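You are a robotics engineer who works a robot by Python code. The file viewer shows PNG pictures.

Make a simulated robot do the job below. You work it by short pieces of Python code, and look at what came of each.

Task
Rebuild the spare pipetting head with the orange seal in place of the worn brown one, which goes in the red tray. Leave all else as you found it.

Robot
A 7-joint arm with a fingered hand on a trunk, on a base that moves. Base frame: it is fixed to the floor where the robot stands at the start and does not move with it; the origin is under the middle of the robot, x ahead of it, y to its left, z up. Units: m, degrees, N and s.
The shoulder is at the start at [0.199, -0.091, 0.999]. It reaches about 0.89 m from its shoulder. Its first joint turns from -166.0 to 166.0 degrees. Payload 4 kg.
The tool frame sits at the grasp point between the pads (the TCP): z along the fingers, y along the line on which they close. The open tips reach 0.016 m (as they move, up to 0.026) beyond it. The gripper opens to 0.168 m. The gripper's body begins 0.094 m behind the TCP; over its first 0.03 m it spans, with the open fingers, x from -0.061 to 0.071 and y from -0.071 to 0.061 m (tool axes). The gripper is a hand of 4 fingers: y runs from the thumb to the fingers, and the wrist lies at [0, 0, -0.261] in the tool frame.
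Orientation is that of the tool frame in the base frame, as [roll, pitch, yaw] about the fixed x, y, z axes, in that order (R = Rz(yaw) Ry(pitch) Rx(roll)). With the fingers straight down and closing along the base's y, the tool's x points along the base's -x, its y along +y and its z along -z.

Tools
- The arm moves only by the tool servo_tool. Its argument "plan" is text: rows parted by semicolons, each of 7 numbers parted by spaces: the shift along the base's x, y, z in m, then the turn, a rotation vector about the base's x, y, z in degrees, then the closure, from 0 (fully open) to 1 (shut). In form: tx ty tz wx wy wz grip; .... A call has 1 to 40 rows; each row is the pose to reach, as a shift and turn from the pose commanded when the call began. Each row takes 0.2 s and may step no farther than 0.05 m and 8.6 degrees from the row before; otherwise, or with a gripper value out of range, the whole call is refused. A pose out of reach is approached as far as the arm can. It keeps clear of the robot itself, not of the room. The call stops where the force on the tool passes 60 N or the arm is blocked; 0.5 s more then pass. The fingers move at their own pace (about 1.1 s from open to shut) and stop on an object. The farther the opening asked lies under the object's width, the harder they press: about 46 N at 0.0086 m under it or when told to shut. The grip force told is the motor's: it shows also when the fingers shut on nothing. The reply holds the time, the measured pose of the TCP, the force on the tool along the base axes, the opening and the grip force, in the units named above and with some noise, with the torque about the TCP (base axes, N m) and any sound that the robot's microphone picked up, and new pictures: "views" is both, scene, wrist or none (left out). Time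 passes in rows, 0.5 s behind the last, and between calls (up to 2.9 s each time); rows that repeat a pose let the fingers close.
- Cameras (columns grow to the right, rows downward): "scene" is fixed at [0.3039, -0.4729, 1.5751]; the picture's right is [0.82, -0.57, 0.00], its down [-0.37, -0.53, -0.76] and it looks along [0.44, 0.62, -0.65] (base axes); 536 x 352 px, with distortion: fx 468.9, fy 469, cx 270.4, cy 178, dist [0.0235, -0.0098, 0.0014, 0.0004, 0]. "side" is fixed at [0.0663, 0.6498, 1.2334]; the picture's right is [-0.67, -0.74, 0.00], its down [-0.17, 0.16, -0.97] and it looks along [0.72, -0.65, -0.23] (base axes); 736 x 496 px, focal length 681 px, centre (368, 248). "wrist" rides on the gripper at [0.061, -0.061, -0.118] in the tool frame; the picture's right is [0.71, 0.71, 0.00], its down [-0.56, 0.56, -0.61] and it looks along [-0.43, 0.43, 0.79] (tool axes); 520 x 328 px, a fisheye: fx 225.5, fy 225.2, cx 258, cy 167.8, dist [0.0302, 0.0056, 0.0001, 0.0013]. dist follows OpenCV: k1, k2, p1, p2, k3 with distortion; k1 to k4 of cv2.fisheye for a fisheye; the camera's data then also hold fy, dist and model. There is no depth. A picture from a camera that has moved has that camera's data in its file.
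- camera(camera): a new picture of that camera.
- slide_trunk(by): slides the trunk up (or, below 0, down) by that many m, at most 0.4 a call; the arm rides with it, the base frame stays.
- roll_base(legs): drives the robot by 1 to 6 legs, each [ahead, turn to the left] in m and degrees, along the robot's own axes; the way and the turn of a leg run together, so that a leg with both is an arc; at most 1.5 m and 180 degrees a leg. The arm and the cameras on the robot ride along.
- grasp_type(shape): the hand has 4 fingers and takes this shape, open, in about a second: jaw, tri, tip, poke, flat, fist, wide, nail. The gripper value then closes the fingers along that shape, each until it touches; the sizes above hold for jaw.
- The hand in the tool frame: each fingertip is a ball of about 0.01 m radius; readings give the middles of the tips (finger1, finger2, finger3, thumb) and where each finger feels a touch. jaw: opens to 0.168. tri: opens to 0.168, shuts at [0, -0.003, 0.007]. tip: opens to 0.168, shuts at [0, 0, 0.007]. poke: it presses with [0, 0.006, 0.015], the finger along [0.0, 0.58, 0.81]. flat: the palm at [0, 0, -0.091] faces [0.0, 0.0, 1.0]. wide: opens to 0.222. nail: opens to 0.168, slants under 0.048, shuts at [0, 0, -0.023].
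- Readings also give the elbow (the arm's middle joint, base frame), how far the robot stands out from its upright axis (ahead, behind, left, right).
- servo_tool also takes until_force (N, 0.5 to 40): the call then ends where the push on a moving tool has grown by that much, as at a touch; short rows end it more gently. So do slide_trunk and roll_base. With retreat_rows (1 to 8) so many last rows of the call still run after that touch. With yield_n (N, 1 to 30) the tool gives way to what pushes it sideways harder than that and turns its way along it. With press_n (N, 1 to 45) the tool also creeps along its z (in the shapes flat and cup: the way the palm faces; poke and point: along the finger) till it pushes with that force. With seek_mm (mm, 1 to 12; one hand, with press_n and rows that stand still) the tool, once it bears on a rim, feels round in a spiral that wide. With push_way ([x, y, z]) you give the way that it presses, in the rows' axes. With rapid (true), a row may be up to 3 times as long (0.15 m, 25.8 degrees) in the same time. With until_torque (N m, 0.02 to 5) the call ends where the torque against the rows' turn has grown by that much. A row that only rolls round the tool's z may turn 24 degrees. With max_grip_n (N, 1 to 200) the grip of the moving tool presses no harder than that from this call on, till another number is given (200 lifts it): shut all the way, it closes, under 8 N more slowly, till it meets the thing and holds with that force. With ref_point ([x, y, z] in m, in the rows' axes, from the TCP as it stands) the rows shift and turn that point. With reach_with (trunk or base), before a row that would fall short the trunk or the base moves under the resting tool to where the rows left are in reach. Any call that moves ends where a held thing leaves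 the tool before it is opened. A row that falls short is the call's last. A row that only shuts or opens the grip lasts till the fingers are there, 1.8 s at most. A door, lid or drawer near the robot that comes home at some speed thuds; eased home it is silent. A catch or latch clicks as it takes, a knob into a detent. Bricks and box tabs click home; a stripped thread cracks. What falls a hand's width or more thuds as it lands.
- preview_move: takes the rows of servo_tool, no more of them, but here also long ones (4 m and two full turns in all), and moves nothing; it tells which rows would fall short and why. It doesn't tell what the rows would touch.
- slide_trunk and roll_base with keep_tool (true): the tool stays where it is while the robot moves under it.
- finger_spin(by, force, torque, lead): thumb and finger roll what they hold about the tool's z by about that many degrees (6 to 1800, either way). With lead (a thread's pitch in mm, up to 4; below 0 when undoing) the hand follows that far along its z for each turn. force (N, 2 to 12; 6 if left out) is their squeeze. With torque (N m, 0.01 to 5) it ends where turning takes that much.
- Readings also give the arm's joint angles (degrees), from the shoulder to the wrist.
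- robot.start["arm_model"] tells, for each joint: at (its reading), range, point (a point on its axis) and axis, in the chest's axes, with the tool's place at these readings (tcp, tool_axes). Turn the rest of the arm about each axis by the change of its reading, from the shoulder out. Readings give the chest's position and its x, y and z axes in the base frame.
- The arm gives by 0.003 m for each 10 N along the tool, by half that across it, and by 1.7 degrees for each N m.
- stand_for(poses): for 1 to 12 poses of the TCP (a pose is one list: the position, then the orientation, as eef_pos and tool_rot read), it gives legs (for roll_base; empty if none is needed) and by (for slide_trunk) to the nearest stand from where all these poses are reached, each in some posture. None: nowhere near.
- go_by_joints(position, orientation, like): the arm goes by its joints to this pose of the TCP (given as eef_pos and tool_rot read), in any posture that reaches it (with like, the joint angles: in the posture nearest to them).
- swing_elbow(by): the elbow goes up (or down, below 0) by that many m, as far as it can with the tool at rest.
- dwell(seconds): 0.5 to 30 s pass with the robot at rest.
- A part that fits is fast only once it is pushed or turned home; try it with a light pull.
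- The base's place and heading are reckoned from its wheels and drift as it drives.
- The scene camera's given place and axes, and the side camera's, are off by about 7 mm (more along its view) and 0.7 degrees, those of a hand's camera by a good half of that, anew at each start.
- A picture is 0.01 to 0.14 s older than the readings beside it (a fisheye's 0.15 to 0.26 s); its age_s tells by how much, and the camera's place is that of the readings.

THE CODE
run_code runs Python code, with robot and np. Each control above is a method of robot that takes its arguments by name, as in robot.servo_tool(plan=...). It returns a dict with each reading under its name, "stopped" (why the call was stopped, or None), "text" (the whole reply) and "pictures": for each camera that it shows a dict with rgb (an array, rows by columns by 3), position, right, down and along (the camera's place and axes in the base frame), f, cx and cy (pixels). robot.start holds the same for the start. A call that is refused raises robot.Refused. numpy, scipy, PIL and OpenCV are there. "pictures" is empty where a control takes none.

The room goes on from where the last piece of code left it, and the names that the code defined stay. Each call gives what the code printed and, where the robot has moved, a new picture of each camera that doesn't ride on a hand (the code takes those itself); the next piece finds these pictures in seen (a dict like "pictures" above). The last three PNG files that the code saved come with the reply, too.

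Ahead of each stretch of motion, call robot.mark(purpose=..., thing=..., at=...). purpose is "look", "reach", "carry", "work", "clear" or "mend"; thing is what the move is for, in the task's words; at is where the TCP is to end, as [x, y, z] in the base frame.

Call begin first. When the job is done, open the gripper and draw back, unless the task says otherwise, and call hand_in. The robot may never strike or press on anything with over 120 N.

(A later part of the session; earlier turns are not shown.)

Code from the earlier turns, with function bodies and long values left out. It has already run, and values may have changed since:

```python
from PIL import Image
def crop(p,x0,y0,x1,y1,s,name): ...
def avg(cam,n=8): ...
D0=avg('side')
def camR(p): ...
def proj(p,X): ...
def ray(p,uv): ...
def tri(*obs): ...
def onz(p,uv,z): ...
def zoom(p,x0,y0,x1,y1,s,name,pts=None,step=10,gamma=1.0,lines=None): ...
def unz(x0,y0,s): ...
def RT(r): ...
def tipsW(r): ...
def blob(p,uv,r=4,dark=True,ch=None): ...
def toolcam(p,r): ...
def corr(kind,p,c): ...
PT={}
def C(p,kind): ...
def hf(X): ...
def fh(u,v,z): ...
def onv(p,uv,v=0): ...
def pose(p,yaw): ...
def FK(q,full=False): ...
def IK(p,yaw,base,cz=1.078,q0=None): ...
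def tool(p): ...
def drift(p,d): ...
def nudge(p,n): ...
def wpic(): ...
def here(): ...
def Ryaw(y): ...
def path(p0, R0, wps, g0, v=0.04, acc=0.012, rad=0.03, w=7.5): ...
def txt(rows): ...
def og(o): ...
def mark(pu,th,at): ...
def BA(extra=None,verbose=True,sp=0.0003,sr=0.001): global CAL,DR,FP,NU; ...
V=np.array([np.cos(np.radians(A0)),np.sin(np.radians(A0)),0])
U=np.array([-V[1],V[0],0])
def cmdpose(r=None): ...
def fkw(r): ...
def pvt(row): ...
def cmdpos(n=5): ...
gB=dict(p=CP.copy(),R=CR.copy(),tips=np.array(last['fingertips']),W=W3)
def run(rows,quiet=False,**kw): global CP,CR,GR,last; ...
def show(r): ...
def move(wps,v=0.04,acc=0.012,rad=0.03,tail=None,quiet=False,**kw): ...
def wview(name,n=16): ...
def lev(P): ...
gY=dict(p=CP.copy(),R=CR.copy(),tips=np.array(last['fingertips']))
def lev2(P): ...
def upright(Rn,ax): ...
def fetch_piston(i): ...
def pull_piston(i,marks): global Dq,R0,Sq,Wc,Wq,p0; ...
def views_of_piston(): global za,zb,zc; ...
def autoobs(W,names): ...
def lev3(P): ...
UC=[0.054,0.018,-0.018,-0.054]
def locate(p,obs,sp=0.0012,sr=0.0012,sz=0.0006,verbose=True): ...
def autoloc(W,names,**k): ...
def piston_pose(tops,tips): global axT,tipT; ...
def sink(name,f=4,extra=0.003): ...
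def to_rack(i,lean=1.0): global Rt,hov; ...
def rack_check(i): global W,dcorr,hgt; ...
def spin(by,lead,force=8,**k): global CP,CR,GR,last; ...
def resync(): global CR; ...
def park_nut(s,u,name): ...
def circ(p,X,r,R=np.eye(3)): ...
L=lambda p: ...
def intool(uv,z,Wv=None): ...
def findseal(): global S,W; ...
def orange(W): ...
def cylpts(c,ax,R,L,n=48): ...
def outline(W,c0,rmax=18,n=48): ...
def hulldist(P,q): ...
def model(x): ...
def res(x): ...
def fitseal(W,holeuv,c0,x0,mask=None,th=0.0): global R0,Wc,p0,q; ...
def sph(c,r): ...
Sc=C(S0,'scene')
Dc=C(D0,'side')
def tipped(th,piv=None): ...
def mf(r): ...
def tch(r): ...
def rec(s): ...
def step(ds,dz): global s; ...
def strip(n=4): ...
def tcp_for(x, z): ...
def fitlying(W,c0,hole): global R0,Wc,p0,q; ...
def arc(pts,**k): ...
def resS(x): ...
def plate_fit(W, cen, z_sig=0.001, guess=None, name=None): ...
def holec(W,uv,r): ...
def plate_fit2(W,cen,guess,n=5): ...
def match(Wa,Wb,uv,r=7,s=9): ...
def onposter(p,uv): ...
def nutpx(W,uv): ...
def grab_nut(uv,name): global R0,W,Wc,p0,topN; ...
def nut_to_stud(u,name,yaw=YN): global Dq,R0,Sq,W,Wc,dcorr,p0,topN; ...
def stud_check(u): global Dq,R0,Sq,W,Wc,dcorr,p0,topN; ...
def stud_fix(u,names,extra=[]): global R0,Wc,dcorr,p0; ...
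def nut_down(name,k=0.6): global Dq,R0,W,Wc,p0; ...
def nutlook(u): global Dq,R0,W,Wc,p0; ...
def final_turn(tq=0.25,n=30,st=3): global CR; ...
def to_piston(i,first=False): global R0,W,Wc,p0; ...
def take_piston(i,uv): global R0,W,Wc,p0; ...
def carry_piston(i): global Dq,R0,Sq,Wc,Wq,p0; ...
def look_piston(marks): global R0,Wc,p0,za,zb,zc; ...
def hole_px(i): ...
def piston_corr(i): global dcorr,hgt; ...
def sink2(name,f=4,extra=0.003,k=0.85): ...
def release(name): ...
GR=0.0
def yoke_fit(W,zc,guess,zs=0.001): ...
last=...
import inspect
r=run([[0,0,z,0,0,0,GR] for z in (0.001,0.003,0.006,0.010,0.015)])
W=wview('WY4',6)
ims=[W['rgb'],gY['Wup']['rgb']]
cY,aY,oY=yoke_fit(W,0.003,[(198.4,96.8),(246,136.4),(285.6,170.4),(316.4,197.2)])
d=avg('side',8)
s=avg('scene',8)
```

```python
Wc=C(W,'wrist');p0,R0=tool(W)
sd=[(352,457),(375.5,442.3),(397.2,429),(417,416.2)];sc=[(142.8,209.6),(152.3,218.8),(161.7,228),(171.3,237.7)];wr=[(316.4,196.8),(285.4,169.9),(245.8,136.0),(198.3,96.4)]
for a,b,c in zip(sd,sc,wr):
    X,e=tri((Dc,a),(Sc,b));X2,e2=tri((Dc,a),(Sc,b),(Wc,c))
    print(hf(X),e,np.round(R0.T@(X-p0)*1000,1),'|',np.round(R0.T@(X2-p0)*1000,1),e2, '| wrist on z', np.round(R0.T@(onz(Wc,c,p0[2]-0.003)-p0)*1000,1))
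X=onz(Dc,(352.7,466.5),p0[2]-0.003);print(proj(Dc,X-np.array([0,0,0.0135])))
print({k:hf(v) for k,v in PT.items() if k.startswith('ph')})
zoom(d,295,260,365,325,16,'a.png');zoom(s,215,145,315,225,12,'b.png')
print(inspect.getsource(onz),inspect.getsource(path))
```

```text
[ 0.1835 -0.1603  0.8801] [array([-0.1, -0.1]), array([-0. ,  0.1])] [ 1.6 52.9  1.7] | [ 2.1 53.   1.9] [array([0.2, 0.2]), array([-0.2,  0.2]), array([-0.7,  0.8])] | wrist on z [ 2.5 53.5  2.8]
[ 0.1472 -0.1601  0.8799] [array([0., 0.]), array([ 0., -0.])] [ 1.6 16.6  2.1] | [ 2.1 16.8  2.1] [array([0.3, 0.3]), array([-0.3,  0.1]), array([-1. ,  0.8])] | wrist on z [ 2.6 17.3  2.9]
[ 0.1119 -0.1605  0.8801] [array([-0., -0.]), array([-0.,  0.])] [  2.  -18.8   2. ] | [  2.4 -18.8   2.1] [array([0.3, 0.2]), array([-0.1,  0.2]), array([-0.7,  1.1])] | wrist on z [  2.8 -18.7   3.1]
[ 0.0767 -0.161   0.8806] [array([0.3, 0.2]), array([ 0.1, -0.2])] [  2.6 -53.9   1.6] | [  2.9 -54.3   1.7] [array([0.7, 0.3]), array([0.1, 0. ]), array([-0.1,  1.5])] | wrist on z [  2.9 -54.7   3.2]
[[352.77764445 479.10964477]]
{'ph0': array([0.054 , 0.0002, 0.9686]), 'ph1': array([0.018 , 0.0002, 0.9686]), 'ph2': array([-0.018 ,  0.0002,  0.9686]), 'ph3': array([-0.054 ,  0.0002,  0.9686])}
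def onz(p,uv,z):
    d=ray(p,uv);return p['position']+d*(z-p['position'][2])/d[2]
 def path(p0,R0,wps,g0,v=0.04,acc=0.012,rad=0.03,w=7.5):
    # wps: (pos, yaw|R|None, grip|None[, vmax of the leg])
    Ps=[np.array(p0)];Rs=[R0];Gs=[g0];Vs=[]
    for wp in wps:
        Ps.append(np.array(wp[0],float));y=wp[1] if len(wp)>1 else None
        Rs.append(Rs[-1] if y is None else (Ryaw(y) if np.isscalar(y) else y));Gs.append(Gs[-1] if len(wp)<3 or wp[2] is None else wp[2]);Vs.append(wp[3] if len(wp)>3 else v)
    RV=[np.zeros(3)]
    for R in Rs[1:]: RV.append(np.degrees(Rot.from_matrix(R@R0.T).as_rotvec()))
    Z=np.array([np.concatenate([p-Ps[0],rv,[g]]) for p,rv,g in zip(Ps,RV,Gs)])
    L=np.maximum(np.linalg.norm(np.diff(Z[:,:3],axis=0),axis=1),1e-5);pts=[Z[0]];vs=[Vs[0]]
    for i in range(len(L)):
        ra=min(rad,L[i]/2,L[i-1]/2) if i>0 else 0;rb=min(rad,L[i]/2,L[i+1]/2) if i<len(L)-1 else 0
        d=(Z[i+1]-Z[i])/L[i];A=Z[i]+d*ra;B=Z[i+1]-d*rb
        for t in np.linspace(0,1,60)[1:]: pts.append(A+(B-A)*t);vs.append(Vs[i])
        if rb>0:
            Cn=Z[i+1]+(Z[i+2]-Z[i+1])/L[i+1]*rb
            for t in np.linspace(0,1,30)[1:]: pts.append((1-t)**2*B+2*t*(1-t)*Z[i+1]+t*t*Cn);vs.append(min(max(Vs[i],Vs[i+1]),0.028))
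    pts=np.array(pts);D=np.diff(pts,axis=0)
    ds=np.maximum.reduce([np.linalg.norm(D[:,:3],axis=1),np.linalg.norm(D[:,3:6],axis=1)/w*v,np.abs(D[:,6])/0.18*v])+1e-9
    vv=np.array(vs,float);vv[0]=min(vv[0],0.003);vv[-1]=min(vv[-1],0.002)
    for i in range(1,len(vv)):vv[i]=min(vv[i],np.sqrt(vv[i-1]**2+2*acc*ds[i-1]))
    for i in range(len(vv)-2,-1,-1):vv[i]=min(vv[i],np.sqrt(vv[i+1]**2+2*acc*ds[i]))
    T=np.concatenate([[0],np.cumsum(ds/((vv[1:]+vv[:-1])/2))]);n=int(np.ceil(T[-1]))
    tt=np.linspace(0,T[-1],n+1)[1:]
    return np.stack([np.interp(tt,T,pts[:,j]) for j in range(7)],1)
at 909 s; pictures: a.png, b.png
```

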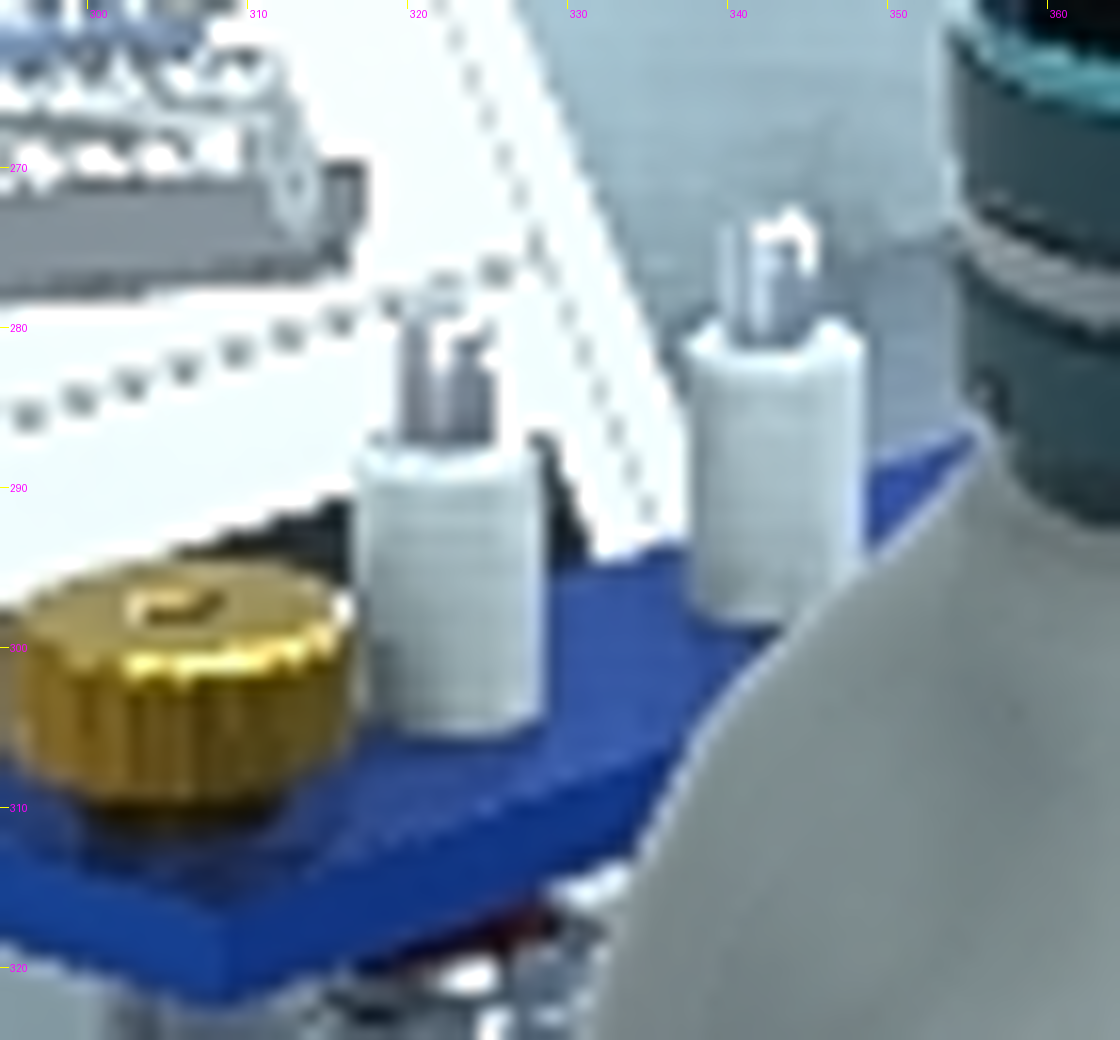

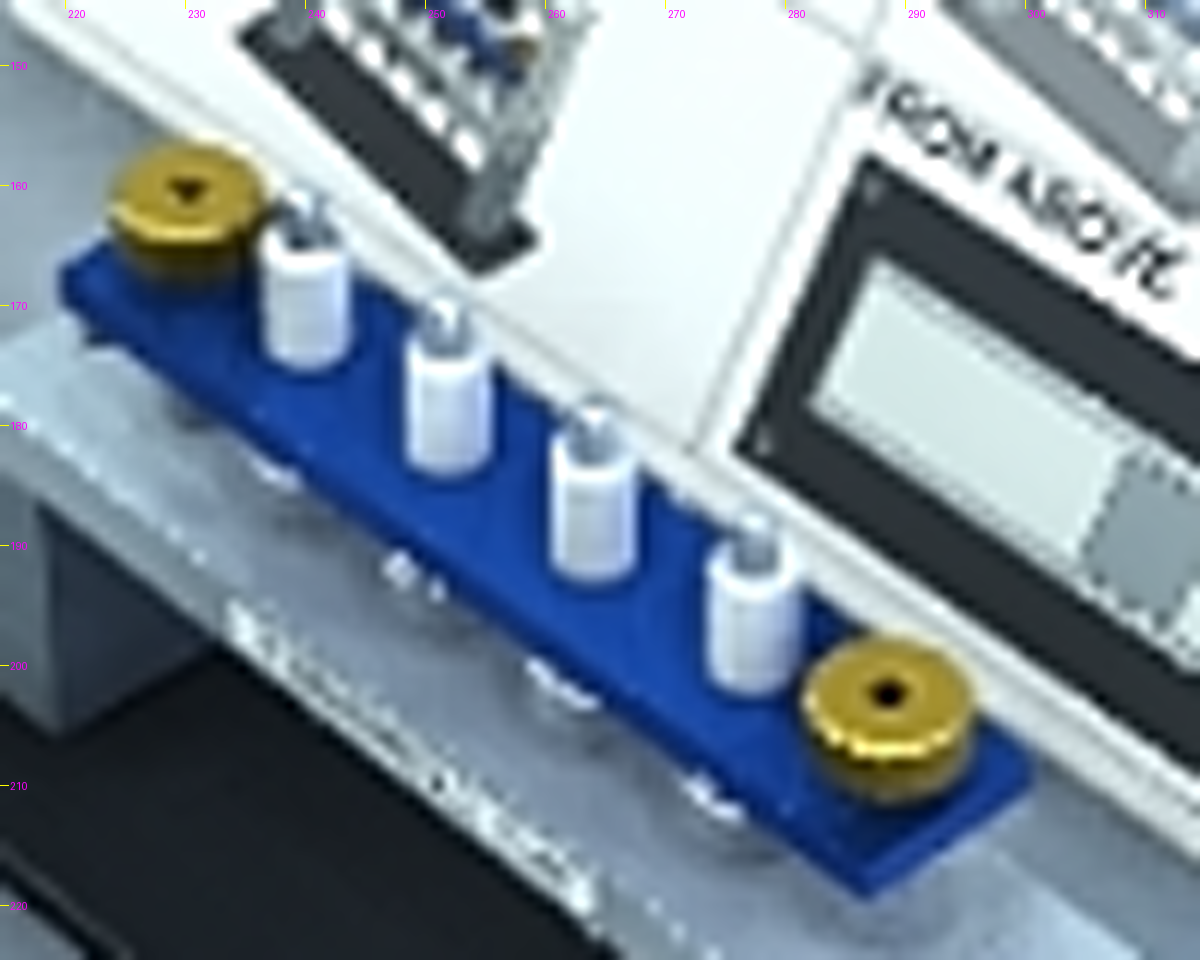

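```python
tg=fh(0.001,0.0024,1.026)
mark('carry','black bar (yoke) onto the piston pins',fh(0.001,0.0024,1.007))
r=move([(fh(0.115,-0.14,1.05),None,None,0.035),(fh(0.001,0.0024,1.056),187.35,None,0.035),(tg,None,None,0.012)],v=0.035,acc=0.009,rad=0.04)
W=wview('WY5',8);d=avg('side',10);s=avg('scene',10)
zoom(W,150,45,350,230,6,'a.png',gamma=0.6)
zoom(d,295,225,405,325,12,'b.png',gamma=0.8);zoom(s,215,130,315,225,12,'c.png',gamma=0.8)
```

```text
CMD [0.7017 0.0973 1.026 ] uvz [0.001  0.0024 1.026 ] cam [0.7001 0.0957 1.0275] | clock: 912.5 | eef_pos: [0.702, 0.0969, 1.0267] | tool_rot: [-179.9, 0.0, -172.5] | contact_force: [0.0, -0.2, -1.4] | ft_torque: [-0.02, 0.0, 0.01] | opening: 0.0989 | grasp_force: 14.8 | fingertips: [[0.0296, 0.0007, 0.002], [0.0005, 0.0728, 0.0069], [-0.0162, 0.0005, 0.0048], [0.0004, -0.0751, 0.0064]] | touch: [-, [0.0, 0.0665, 0.0068], [-0.0092, -0.0002, 0.0054], [0.0001, -0.0679, 0.0048]] | joint angles: [72.6, -72.2, 15.5, 88.7, 0.5, 75.8, -92.3] | joints allow a turn about the tool's z of: [270.0, -80.0] | chest position: [0.1856, 0.2055, 1.0796]
at 913 s; pictures: scene, side, a.png, b.png, c.png
```

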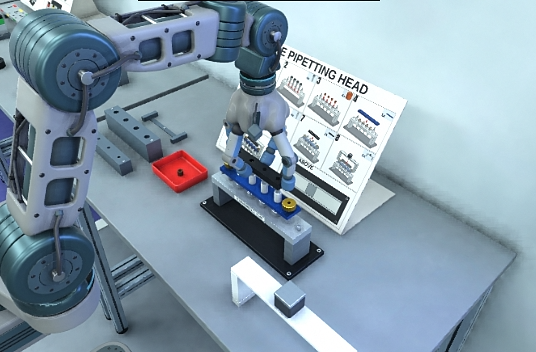

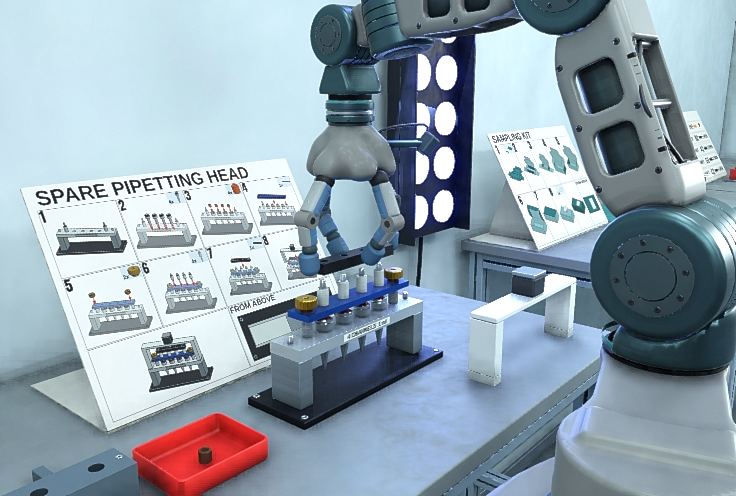

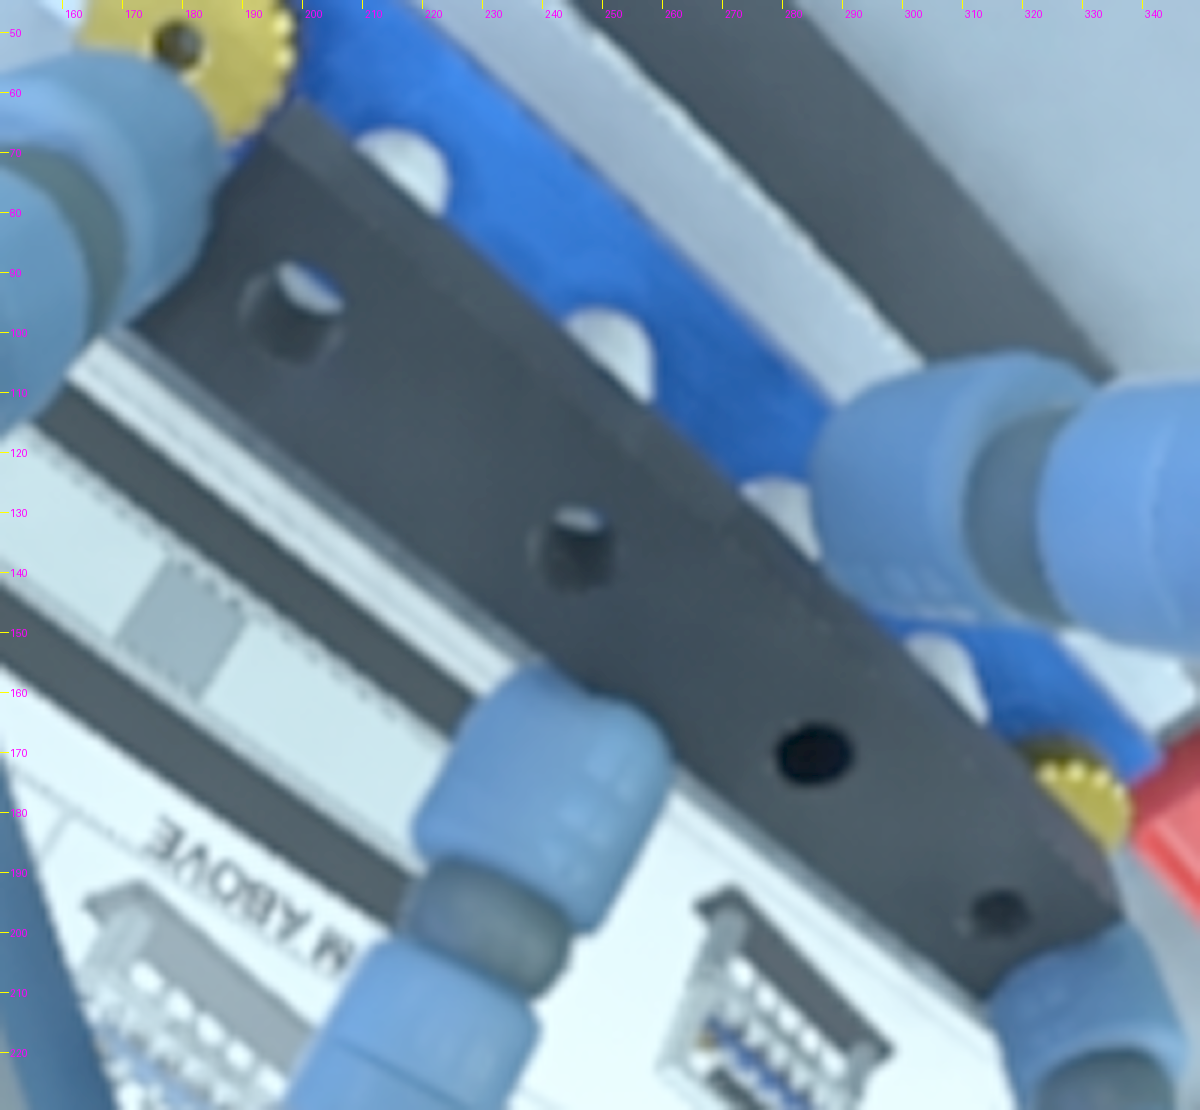

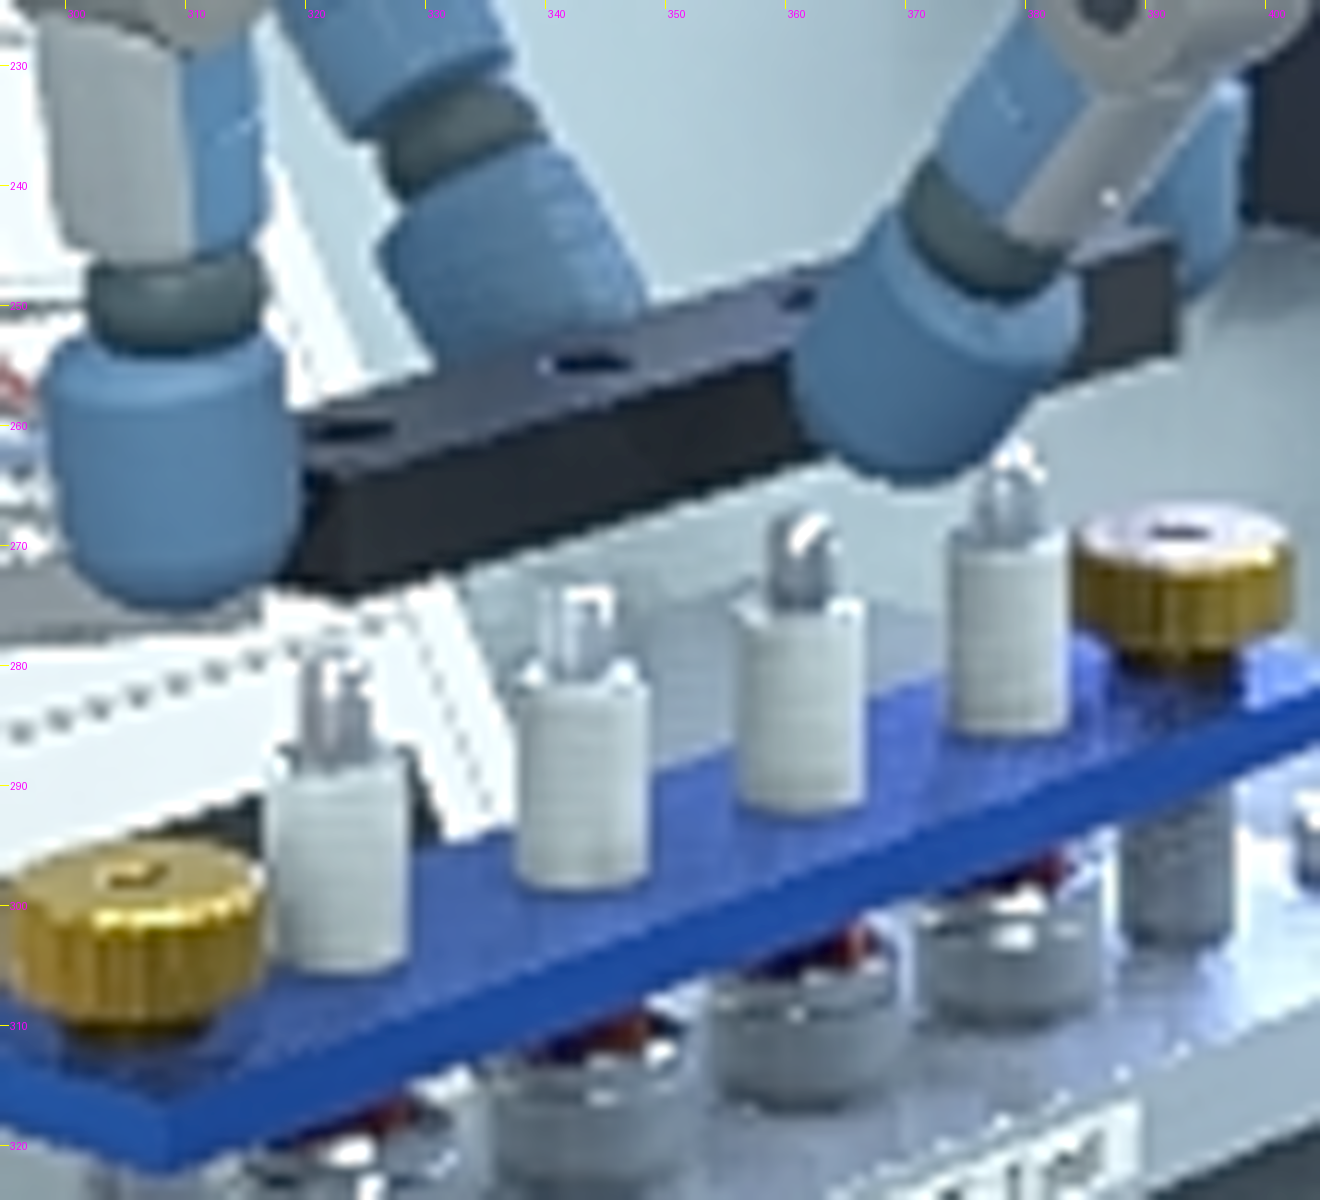

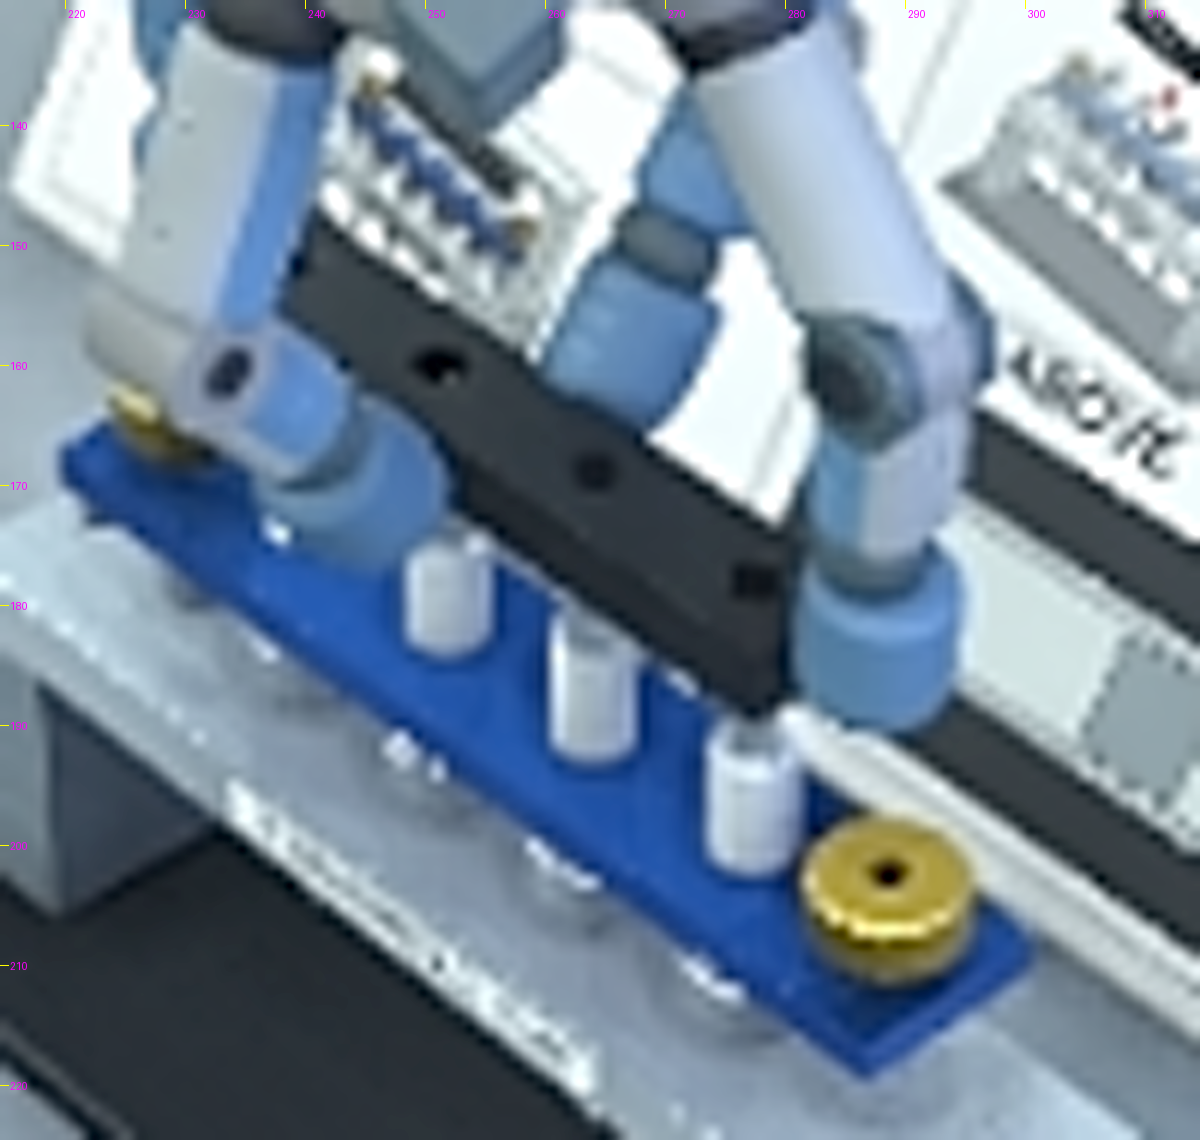

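```python
X,e=tri((Dc,(343.3,254.7)),(Sc,(251.2,160.0)));print(hf(X),e);zb=X[2]
for uv in [(323.7,260.3),(343.3,254.7)]: print('side',hf(onz(Dc,uv,zb)))
for uv in [(251.2,160.0),(264.1,168.8),(277.5,178.0)]: print('scene',hf(onz(Sc,uv,zb)))
for u in UC: print(u,'pin top',np.round(proj(Dc,fh(u,0,1.002)),1),np.round(proj(Sc,fh(u,0,1.002)),1),'body',np.round(proj(Dc,fh(u,0,0.98)),1),np.round(proj(Sc,fh(u,0,0.98)),1),'hole',np.round(proj(Dc,fh(u,0,zb)),1),np.round(proj(Sc,fh(u,0,zb)),1))
# bar box overlay
def box(c,hl,hw,z0,z1):
    P=[fh(c[0]+a*hl,c[1]+b*hw,z) for z in (z0,z1) for a,b in((1,1),(1,-1),(-1,-1),(-1,1))]
    return [[P[i] for i in idx] for idx in ([0,1,2,3,0],[4,5,6,7,4],[0,4],[1,5],[2,6],[3,7])]
for nm,uv,z in (('side near corner top',(323.2,264.2),zb),('far corner top',(392.6,244.6),zb)): print(nm,hf(onz(Dc,uv,z)))
Wc=C(W,'wrist');p0,R0=tool(W)
print('wrist holes',[hf(onz(Wc,c,p0[2]-0.003)) for c in wr])
print('nutR hole by wrist',hf(onz(Wc,(179.2,51.9),0.9848)),hf(PT['nutR']))
print('nutR side/scene',hf(tri((Dc,(392.9,268.8)),(Sc,(288.6,202.4)))[0]))
```

```text
[ 0.0177 -0.0007  1.0242] [array([0.2, 0.2]), array([ 0. , -0.2])]
side [ 0.0526 -0.0001  1.0242]
side [0.017  0.0001 1.0242]
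scene [ 0.0173 -0.0011  1.0242]
scene [-0.0184 -0.001   1.0242]
scene [-0.054  -0.0009  1.0242]
0.054 pin top [[323.2 278.1]] [[239.4 160.2]] body [[323.5 295.3]] [[239.8 168.9]] hole [[322.9 260.5]] [[239.1 151.1]]
0.018 pin top [[343.  271.9]] [[251.6 168.7]] body [[343.2 288.7]] [[251.8 177.5]] hole [[342.9 254.9]] [[251.4 159.6]]
-0.018 pin top [[361.6 266.2]] [[264.3 177.7]] body [[361.7 282.4]] [[264.3 186.5]] hole [[361.6 249.6]] [[264.3 168.5]]
-0.054 pin top [[379.2 260.7]] [[277.6 187. ]] body [[379.1 276.5]] [[277.4 195.9]] hole [[379.3 244.6]] [[277.9 177.8]]
side near corner top [ 0.0661 -0.0121  1.0242]
far corner top [-0.0653 -0.0137  1.0242]
wrist holes [array([ 0.054 , -0.0007,  1.0237]), array([ 0.0178, -0.0008,  1.0237]), array([-0.0182, -0.0009,  1.0237]), array([-0.0542, -0.001 ,  1.0237])]
nutR hole by wrist [-0.0831 -0.0003  0.9848] [-0.0837 -0.0002  0.9847]
nutR side/scene [-0.0837 -0.0002  0.9844]
at 913 s; pictures: none, as the robot has not moved
```

```python
dl=0.001*V+0.0002*U
rows=[[*(dl*f+np.array([0,0,z])),0,0,0,GR] for f,z in ((0.5,-0.002),(1,-0.004),(1,-0.006),(1,-0.008),(1,-0.010),(1,-0.012),(1,-0.014),(1,-0.016),(1,-0.0175),(1,-0.019),(1,-0.020))]
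r=run(rows,until_force=3.0)
print(r['stopped'])
W=wview('WY6',8);d=avg('side',10);s=avg('scene',10)
zoom(W,150,45,350,230,6,'a.png',gamma=0.6)
zoom(d,295,225,405,325,12,'b.png',gamma=0.8);zoom(s,215,130,315,225,12,'c.png',gamma=0.8)
```

```text
CMD [0.7028 0.0976 1.0059] uvz [0.0012 0.0035 1.0059] cam [0.7024 0.0972 1.0066] | clock: 915.2 | eef_pos: [0.7018, 0.098, 1.0081] | tool_rot: [-179.9, 0.1, -172.5] | contact_force: [-0.1, -0.2, 2.2] | ft_torque: [0.01, -0.04, 0.02] | opening: 0.0982 | grasp_force: 15.2 | fingertips: [[0.0296, 0.0007, 0.002], [0.0005, 0.0728, 0.0069], [-0.0162, 0.0005, 0.0048], [0.0004, -0.0751, 0.0064]] | touch: [-, [-0.0006, 0.0661, 0.0057], [-0.0096, 0.0001, 0.0052], [0.0005, -0.0683, 0.0047]] | joint angles: [73.0, -72.8, 16.8, 91.1, 0.4, 72.1, -92.1] | joints allow a turn about the tool's z of: [270.0, -80.0] | chest position: [0.1855, 0.2056, 1.0797]
None
at 915 s; pictures: scene, side, a.png, b.png, c.png
```

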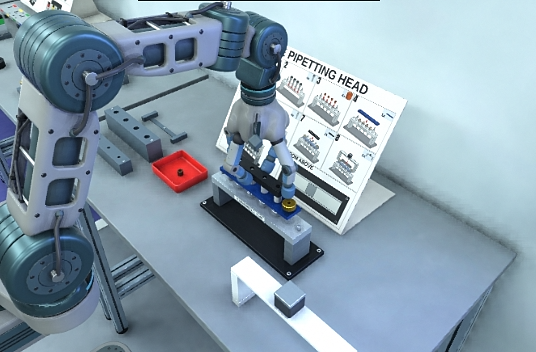

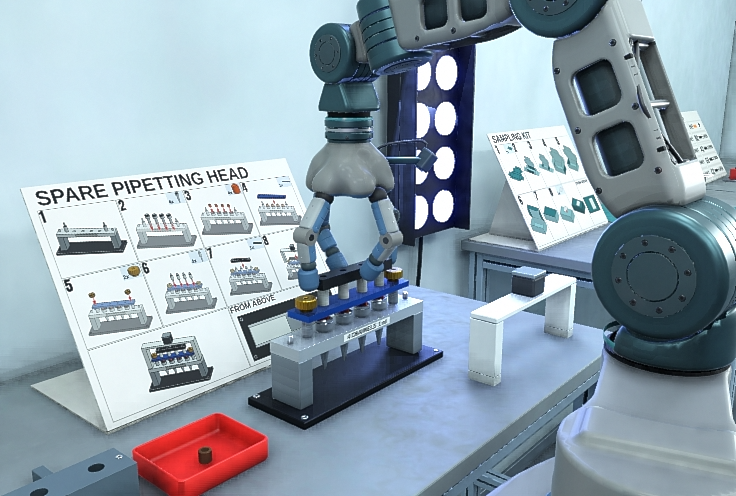

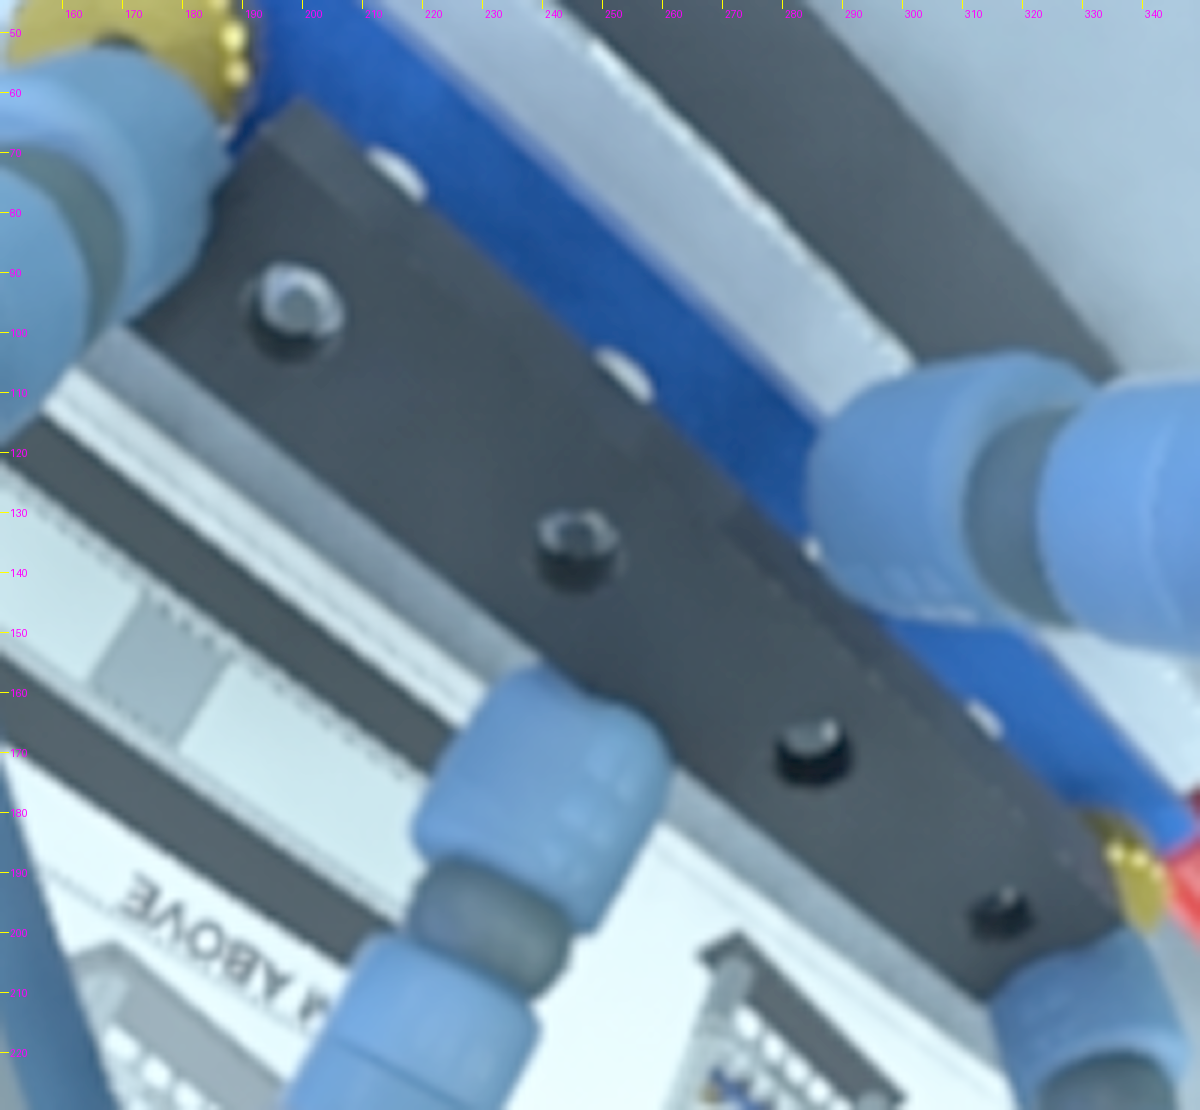

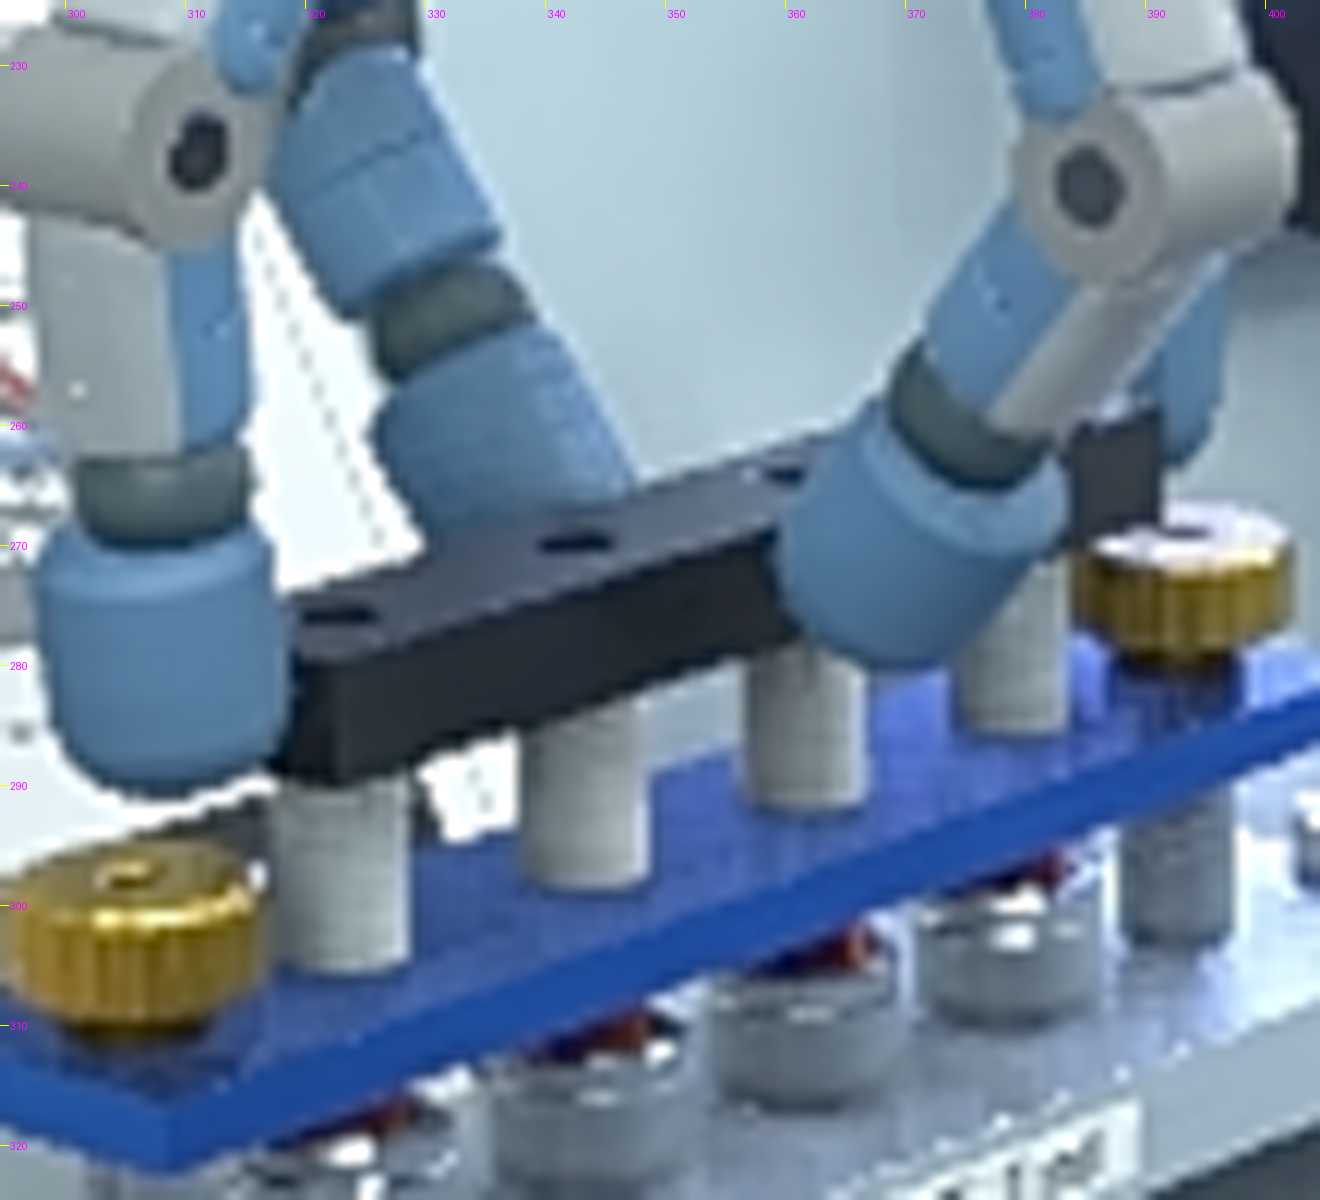

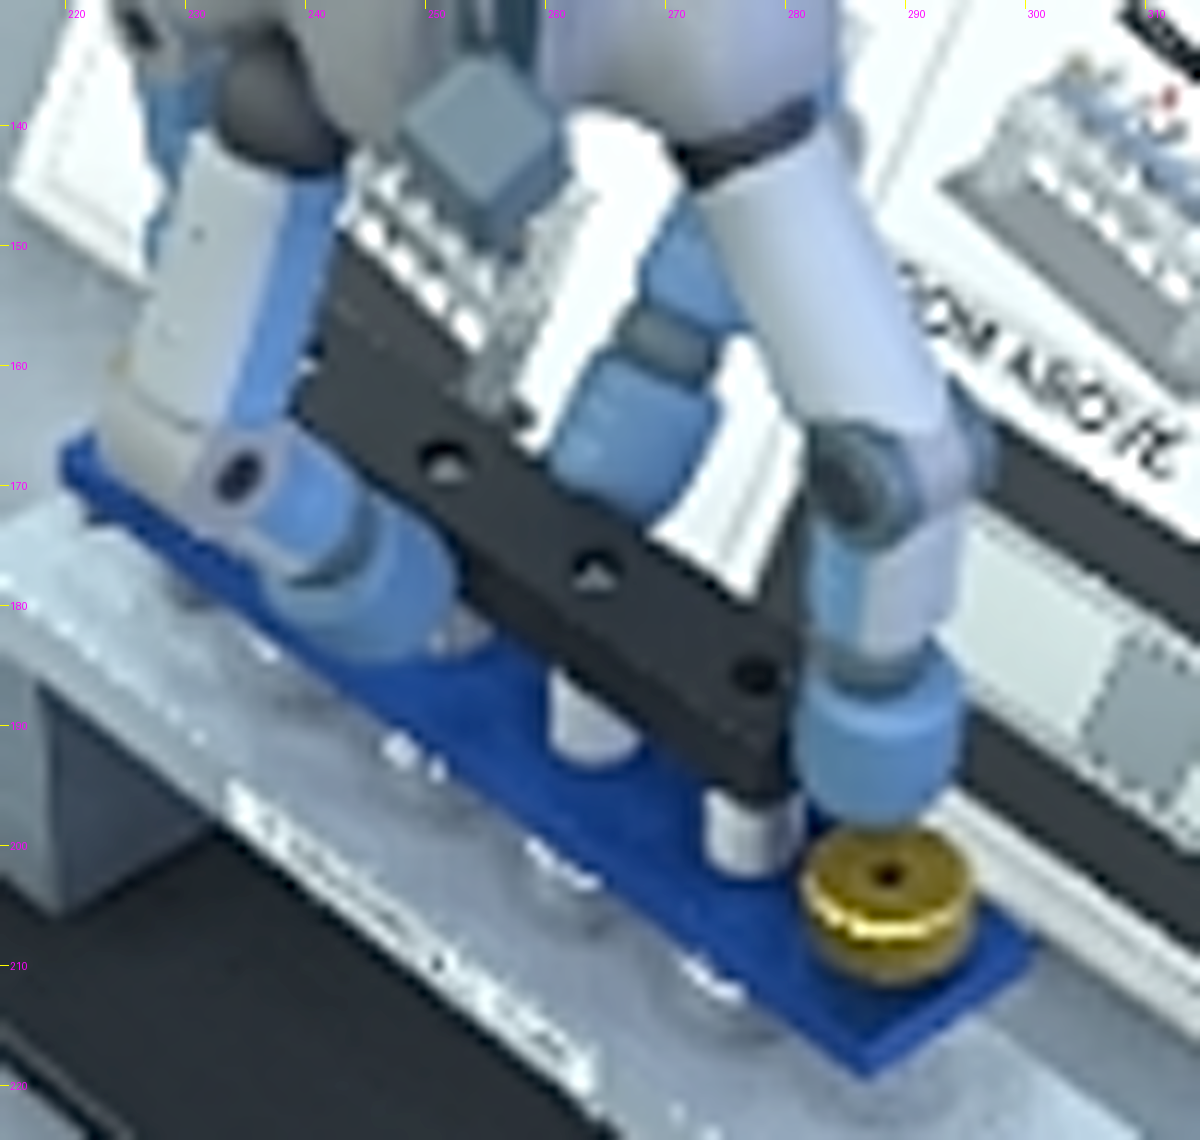

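```python
zoom(D0,265,195,425,335,8,'a.png',gamma=0.8);zoom(d,265,195,425,335,8,'b.png',gamma=0.8)
zoom(gY['W'],150,45,350,230,6,'c.png',gamma=0.6)
print(hf(tri((Dc,(342.6,269.7)),(Sc,(251.7,168.2)))[0]))
```

```text
[0.0177 0.0003 1.0042]
at 915 s; pictures: a.png, b.png, c.png
```

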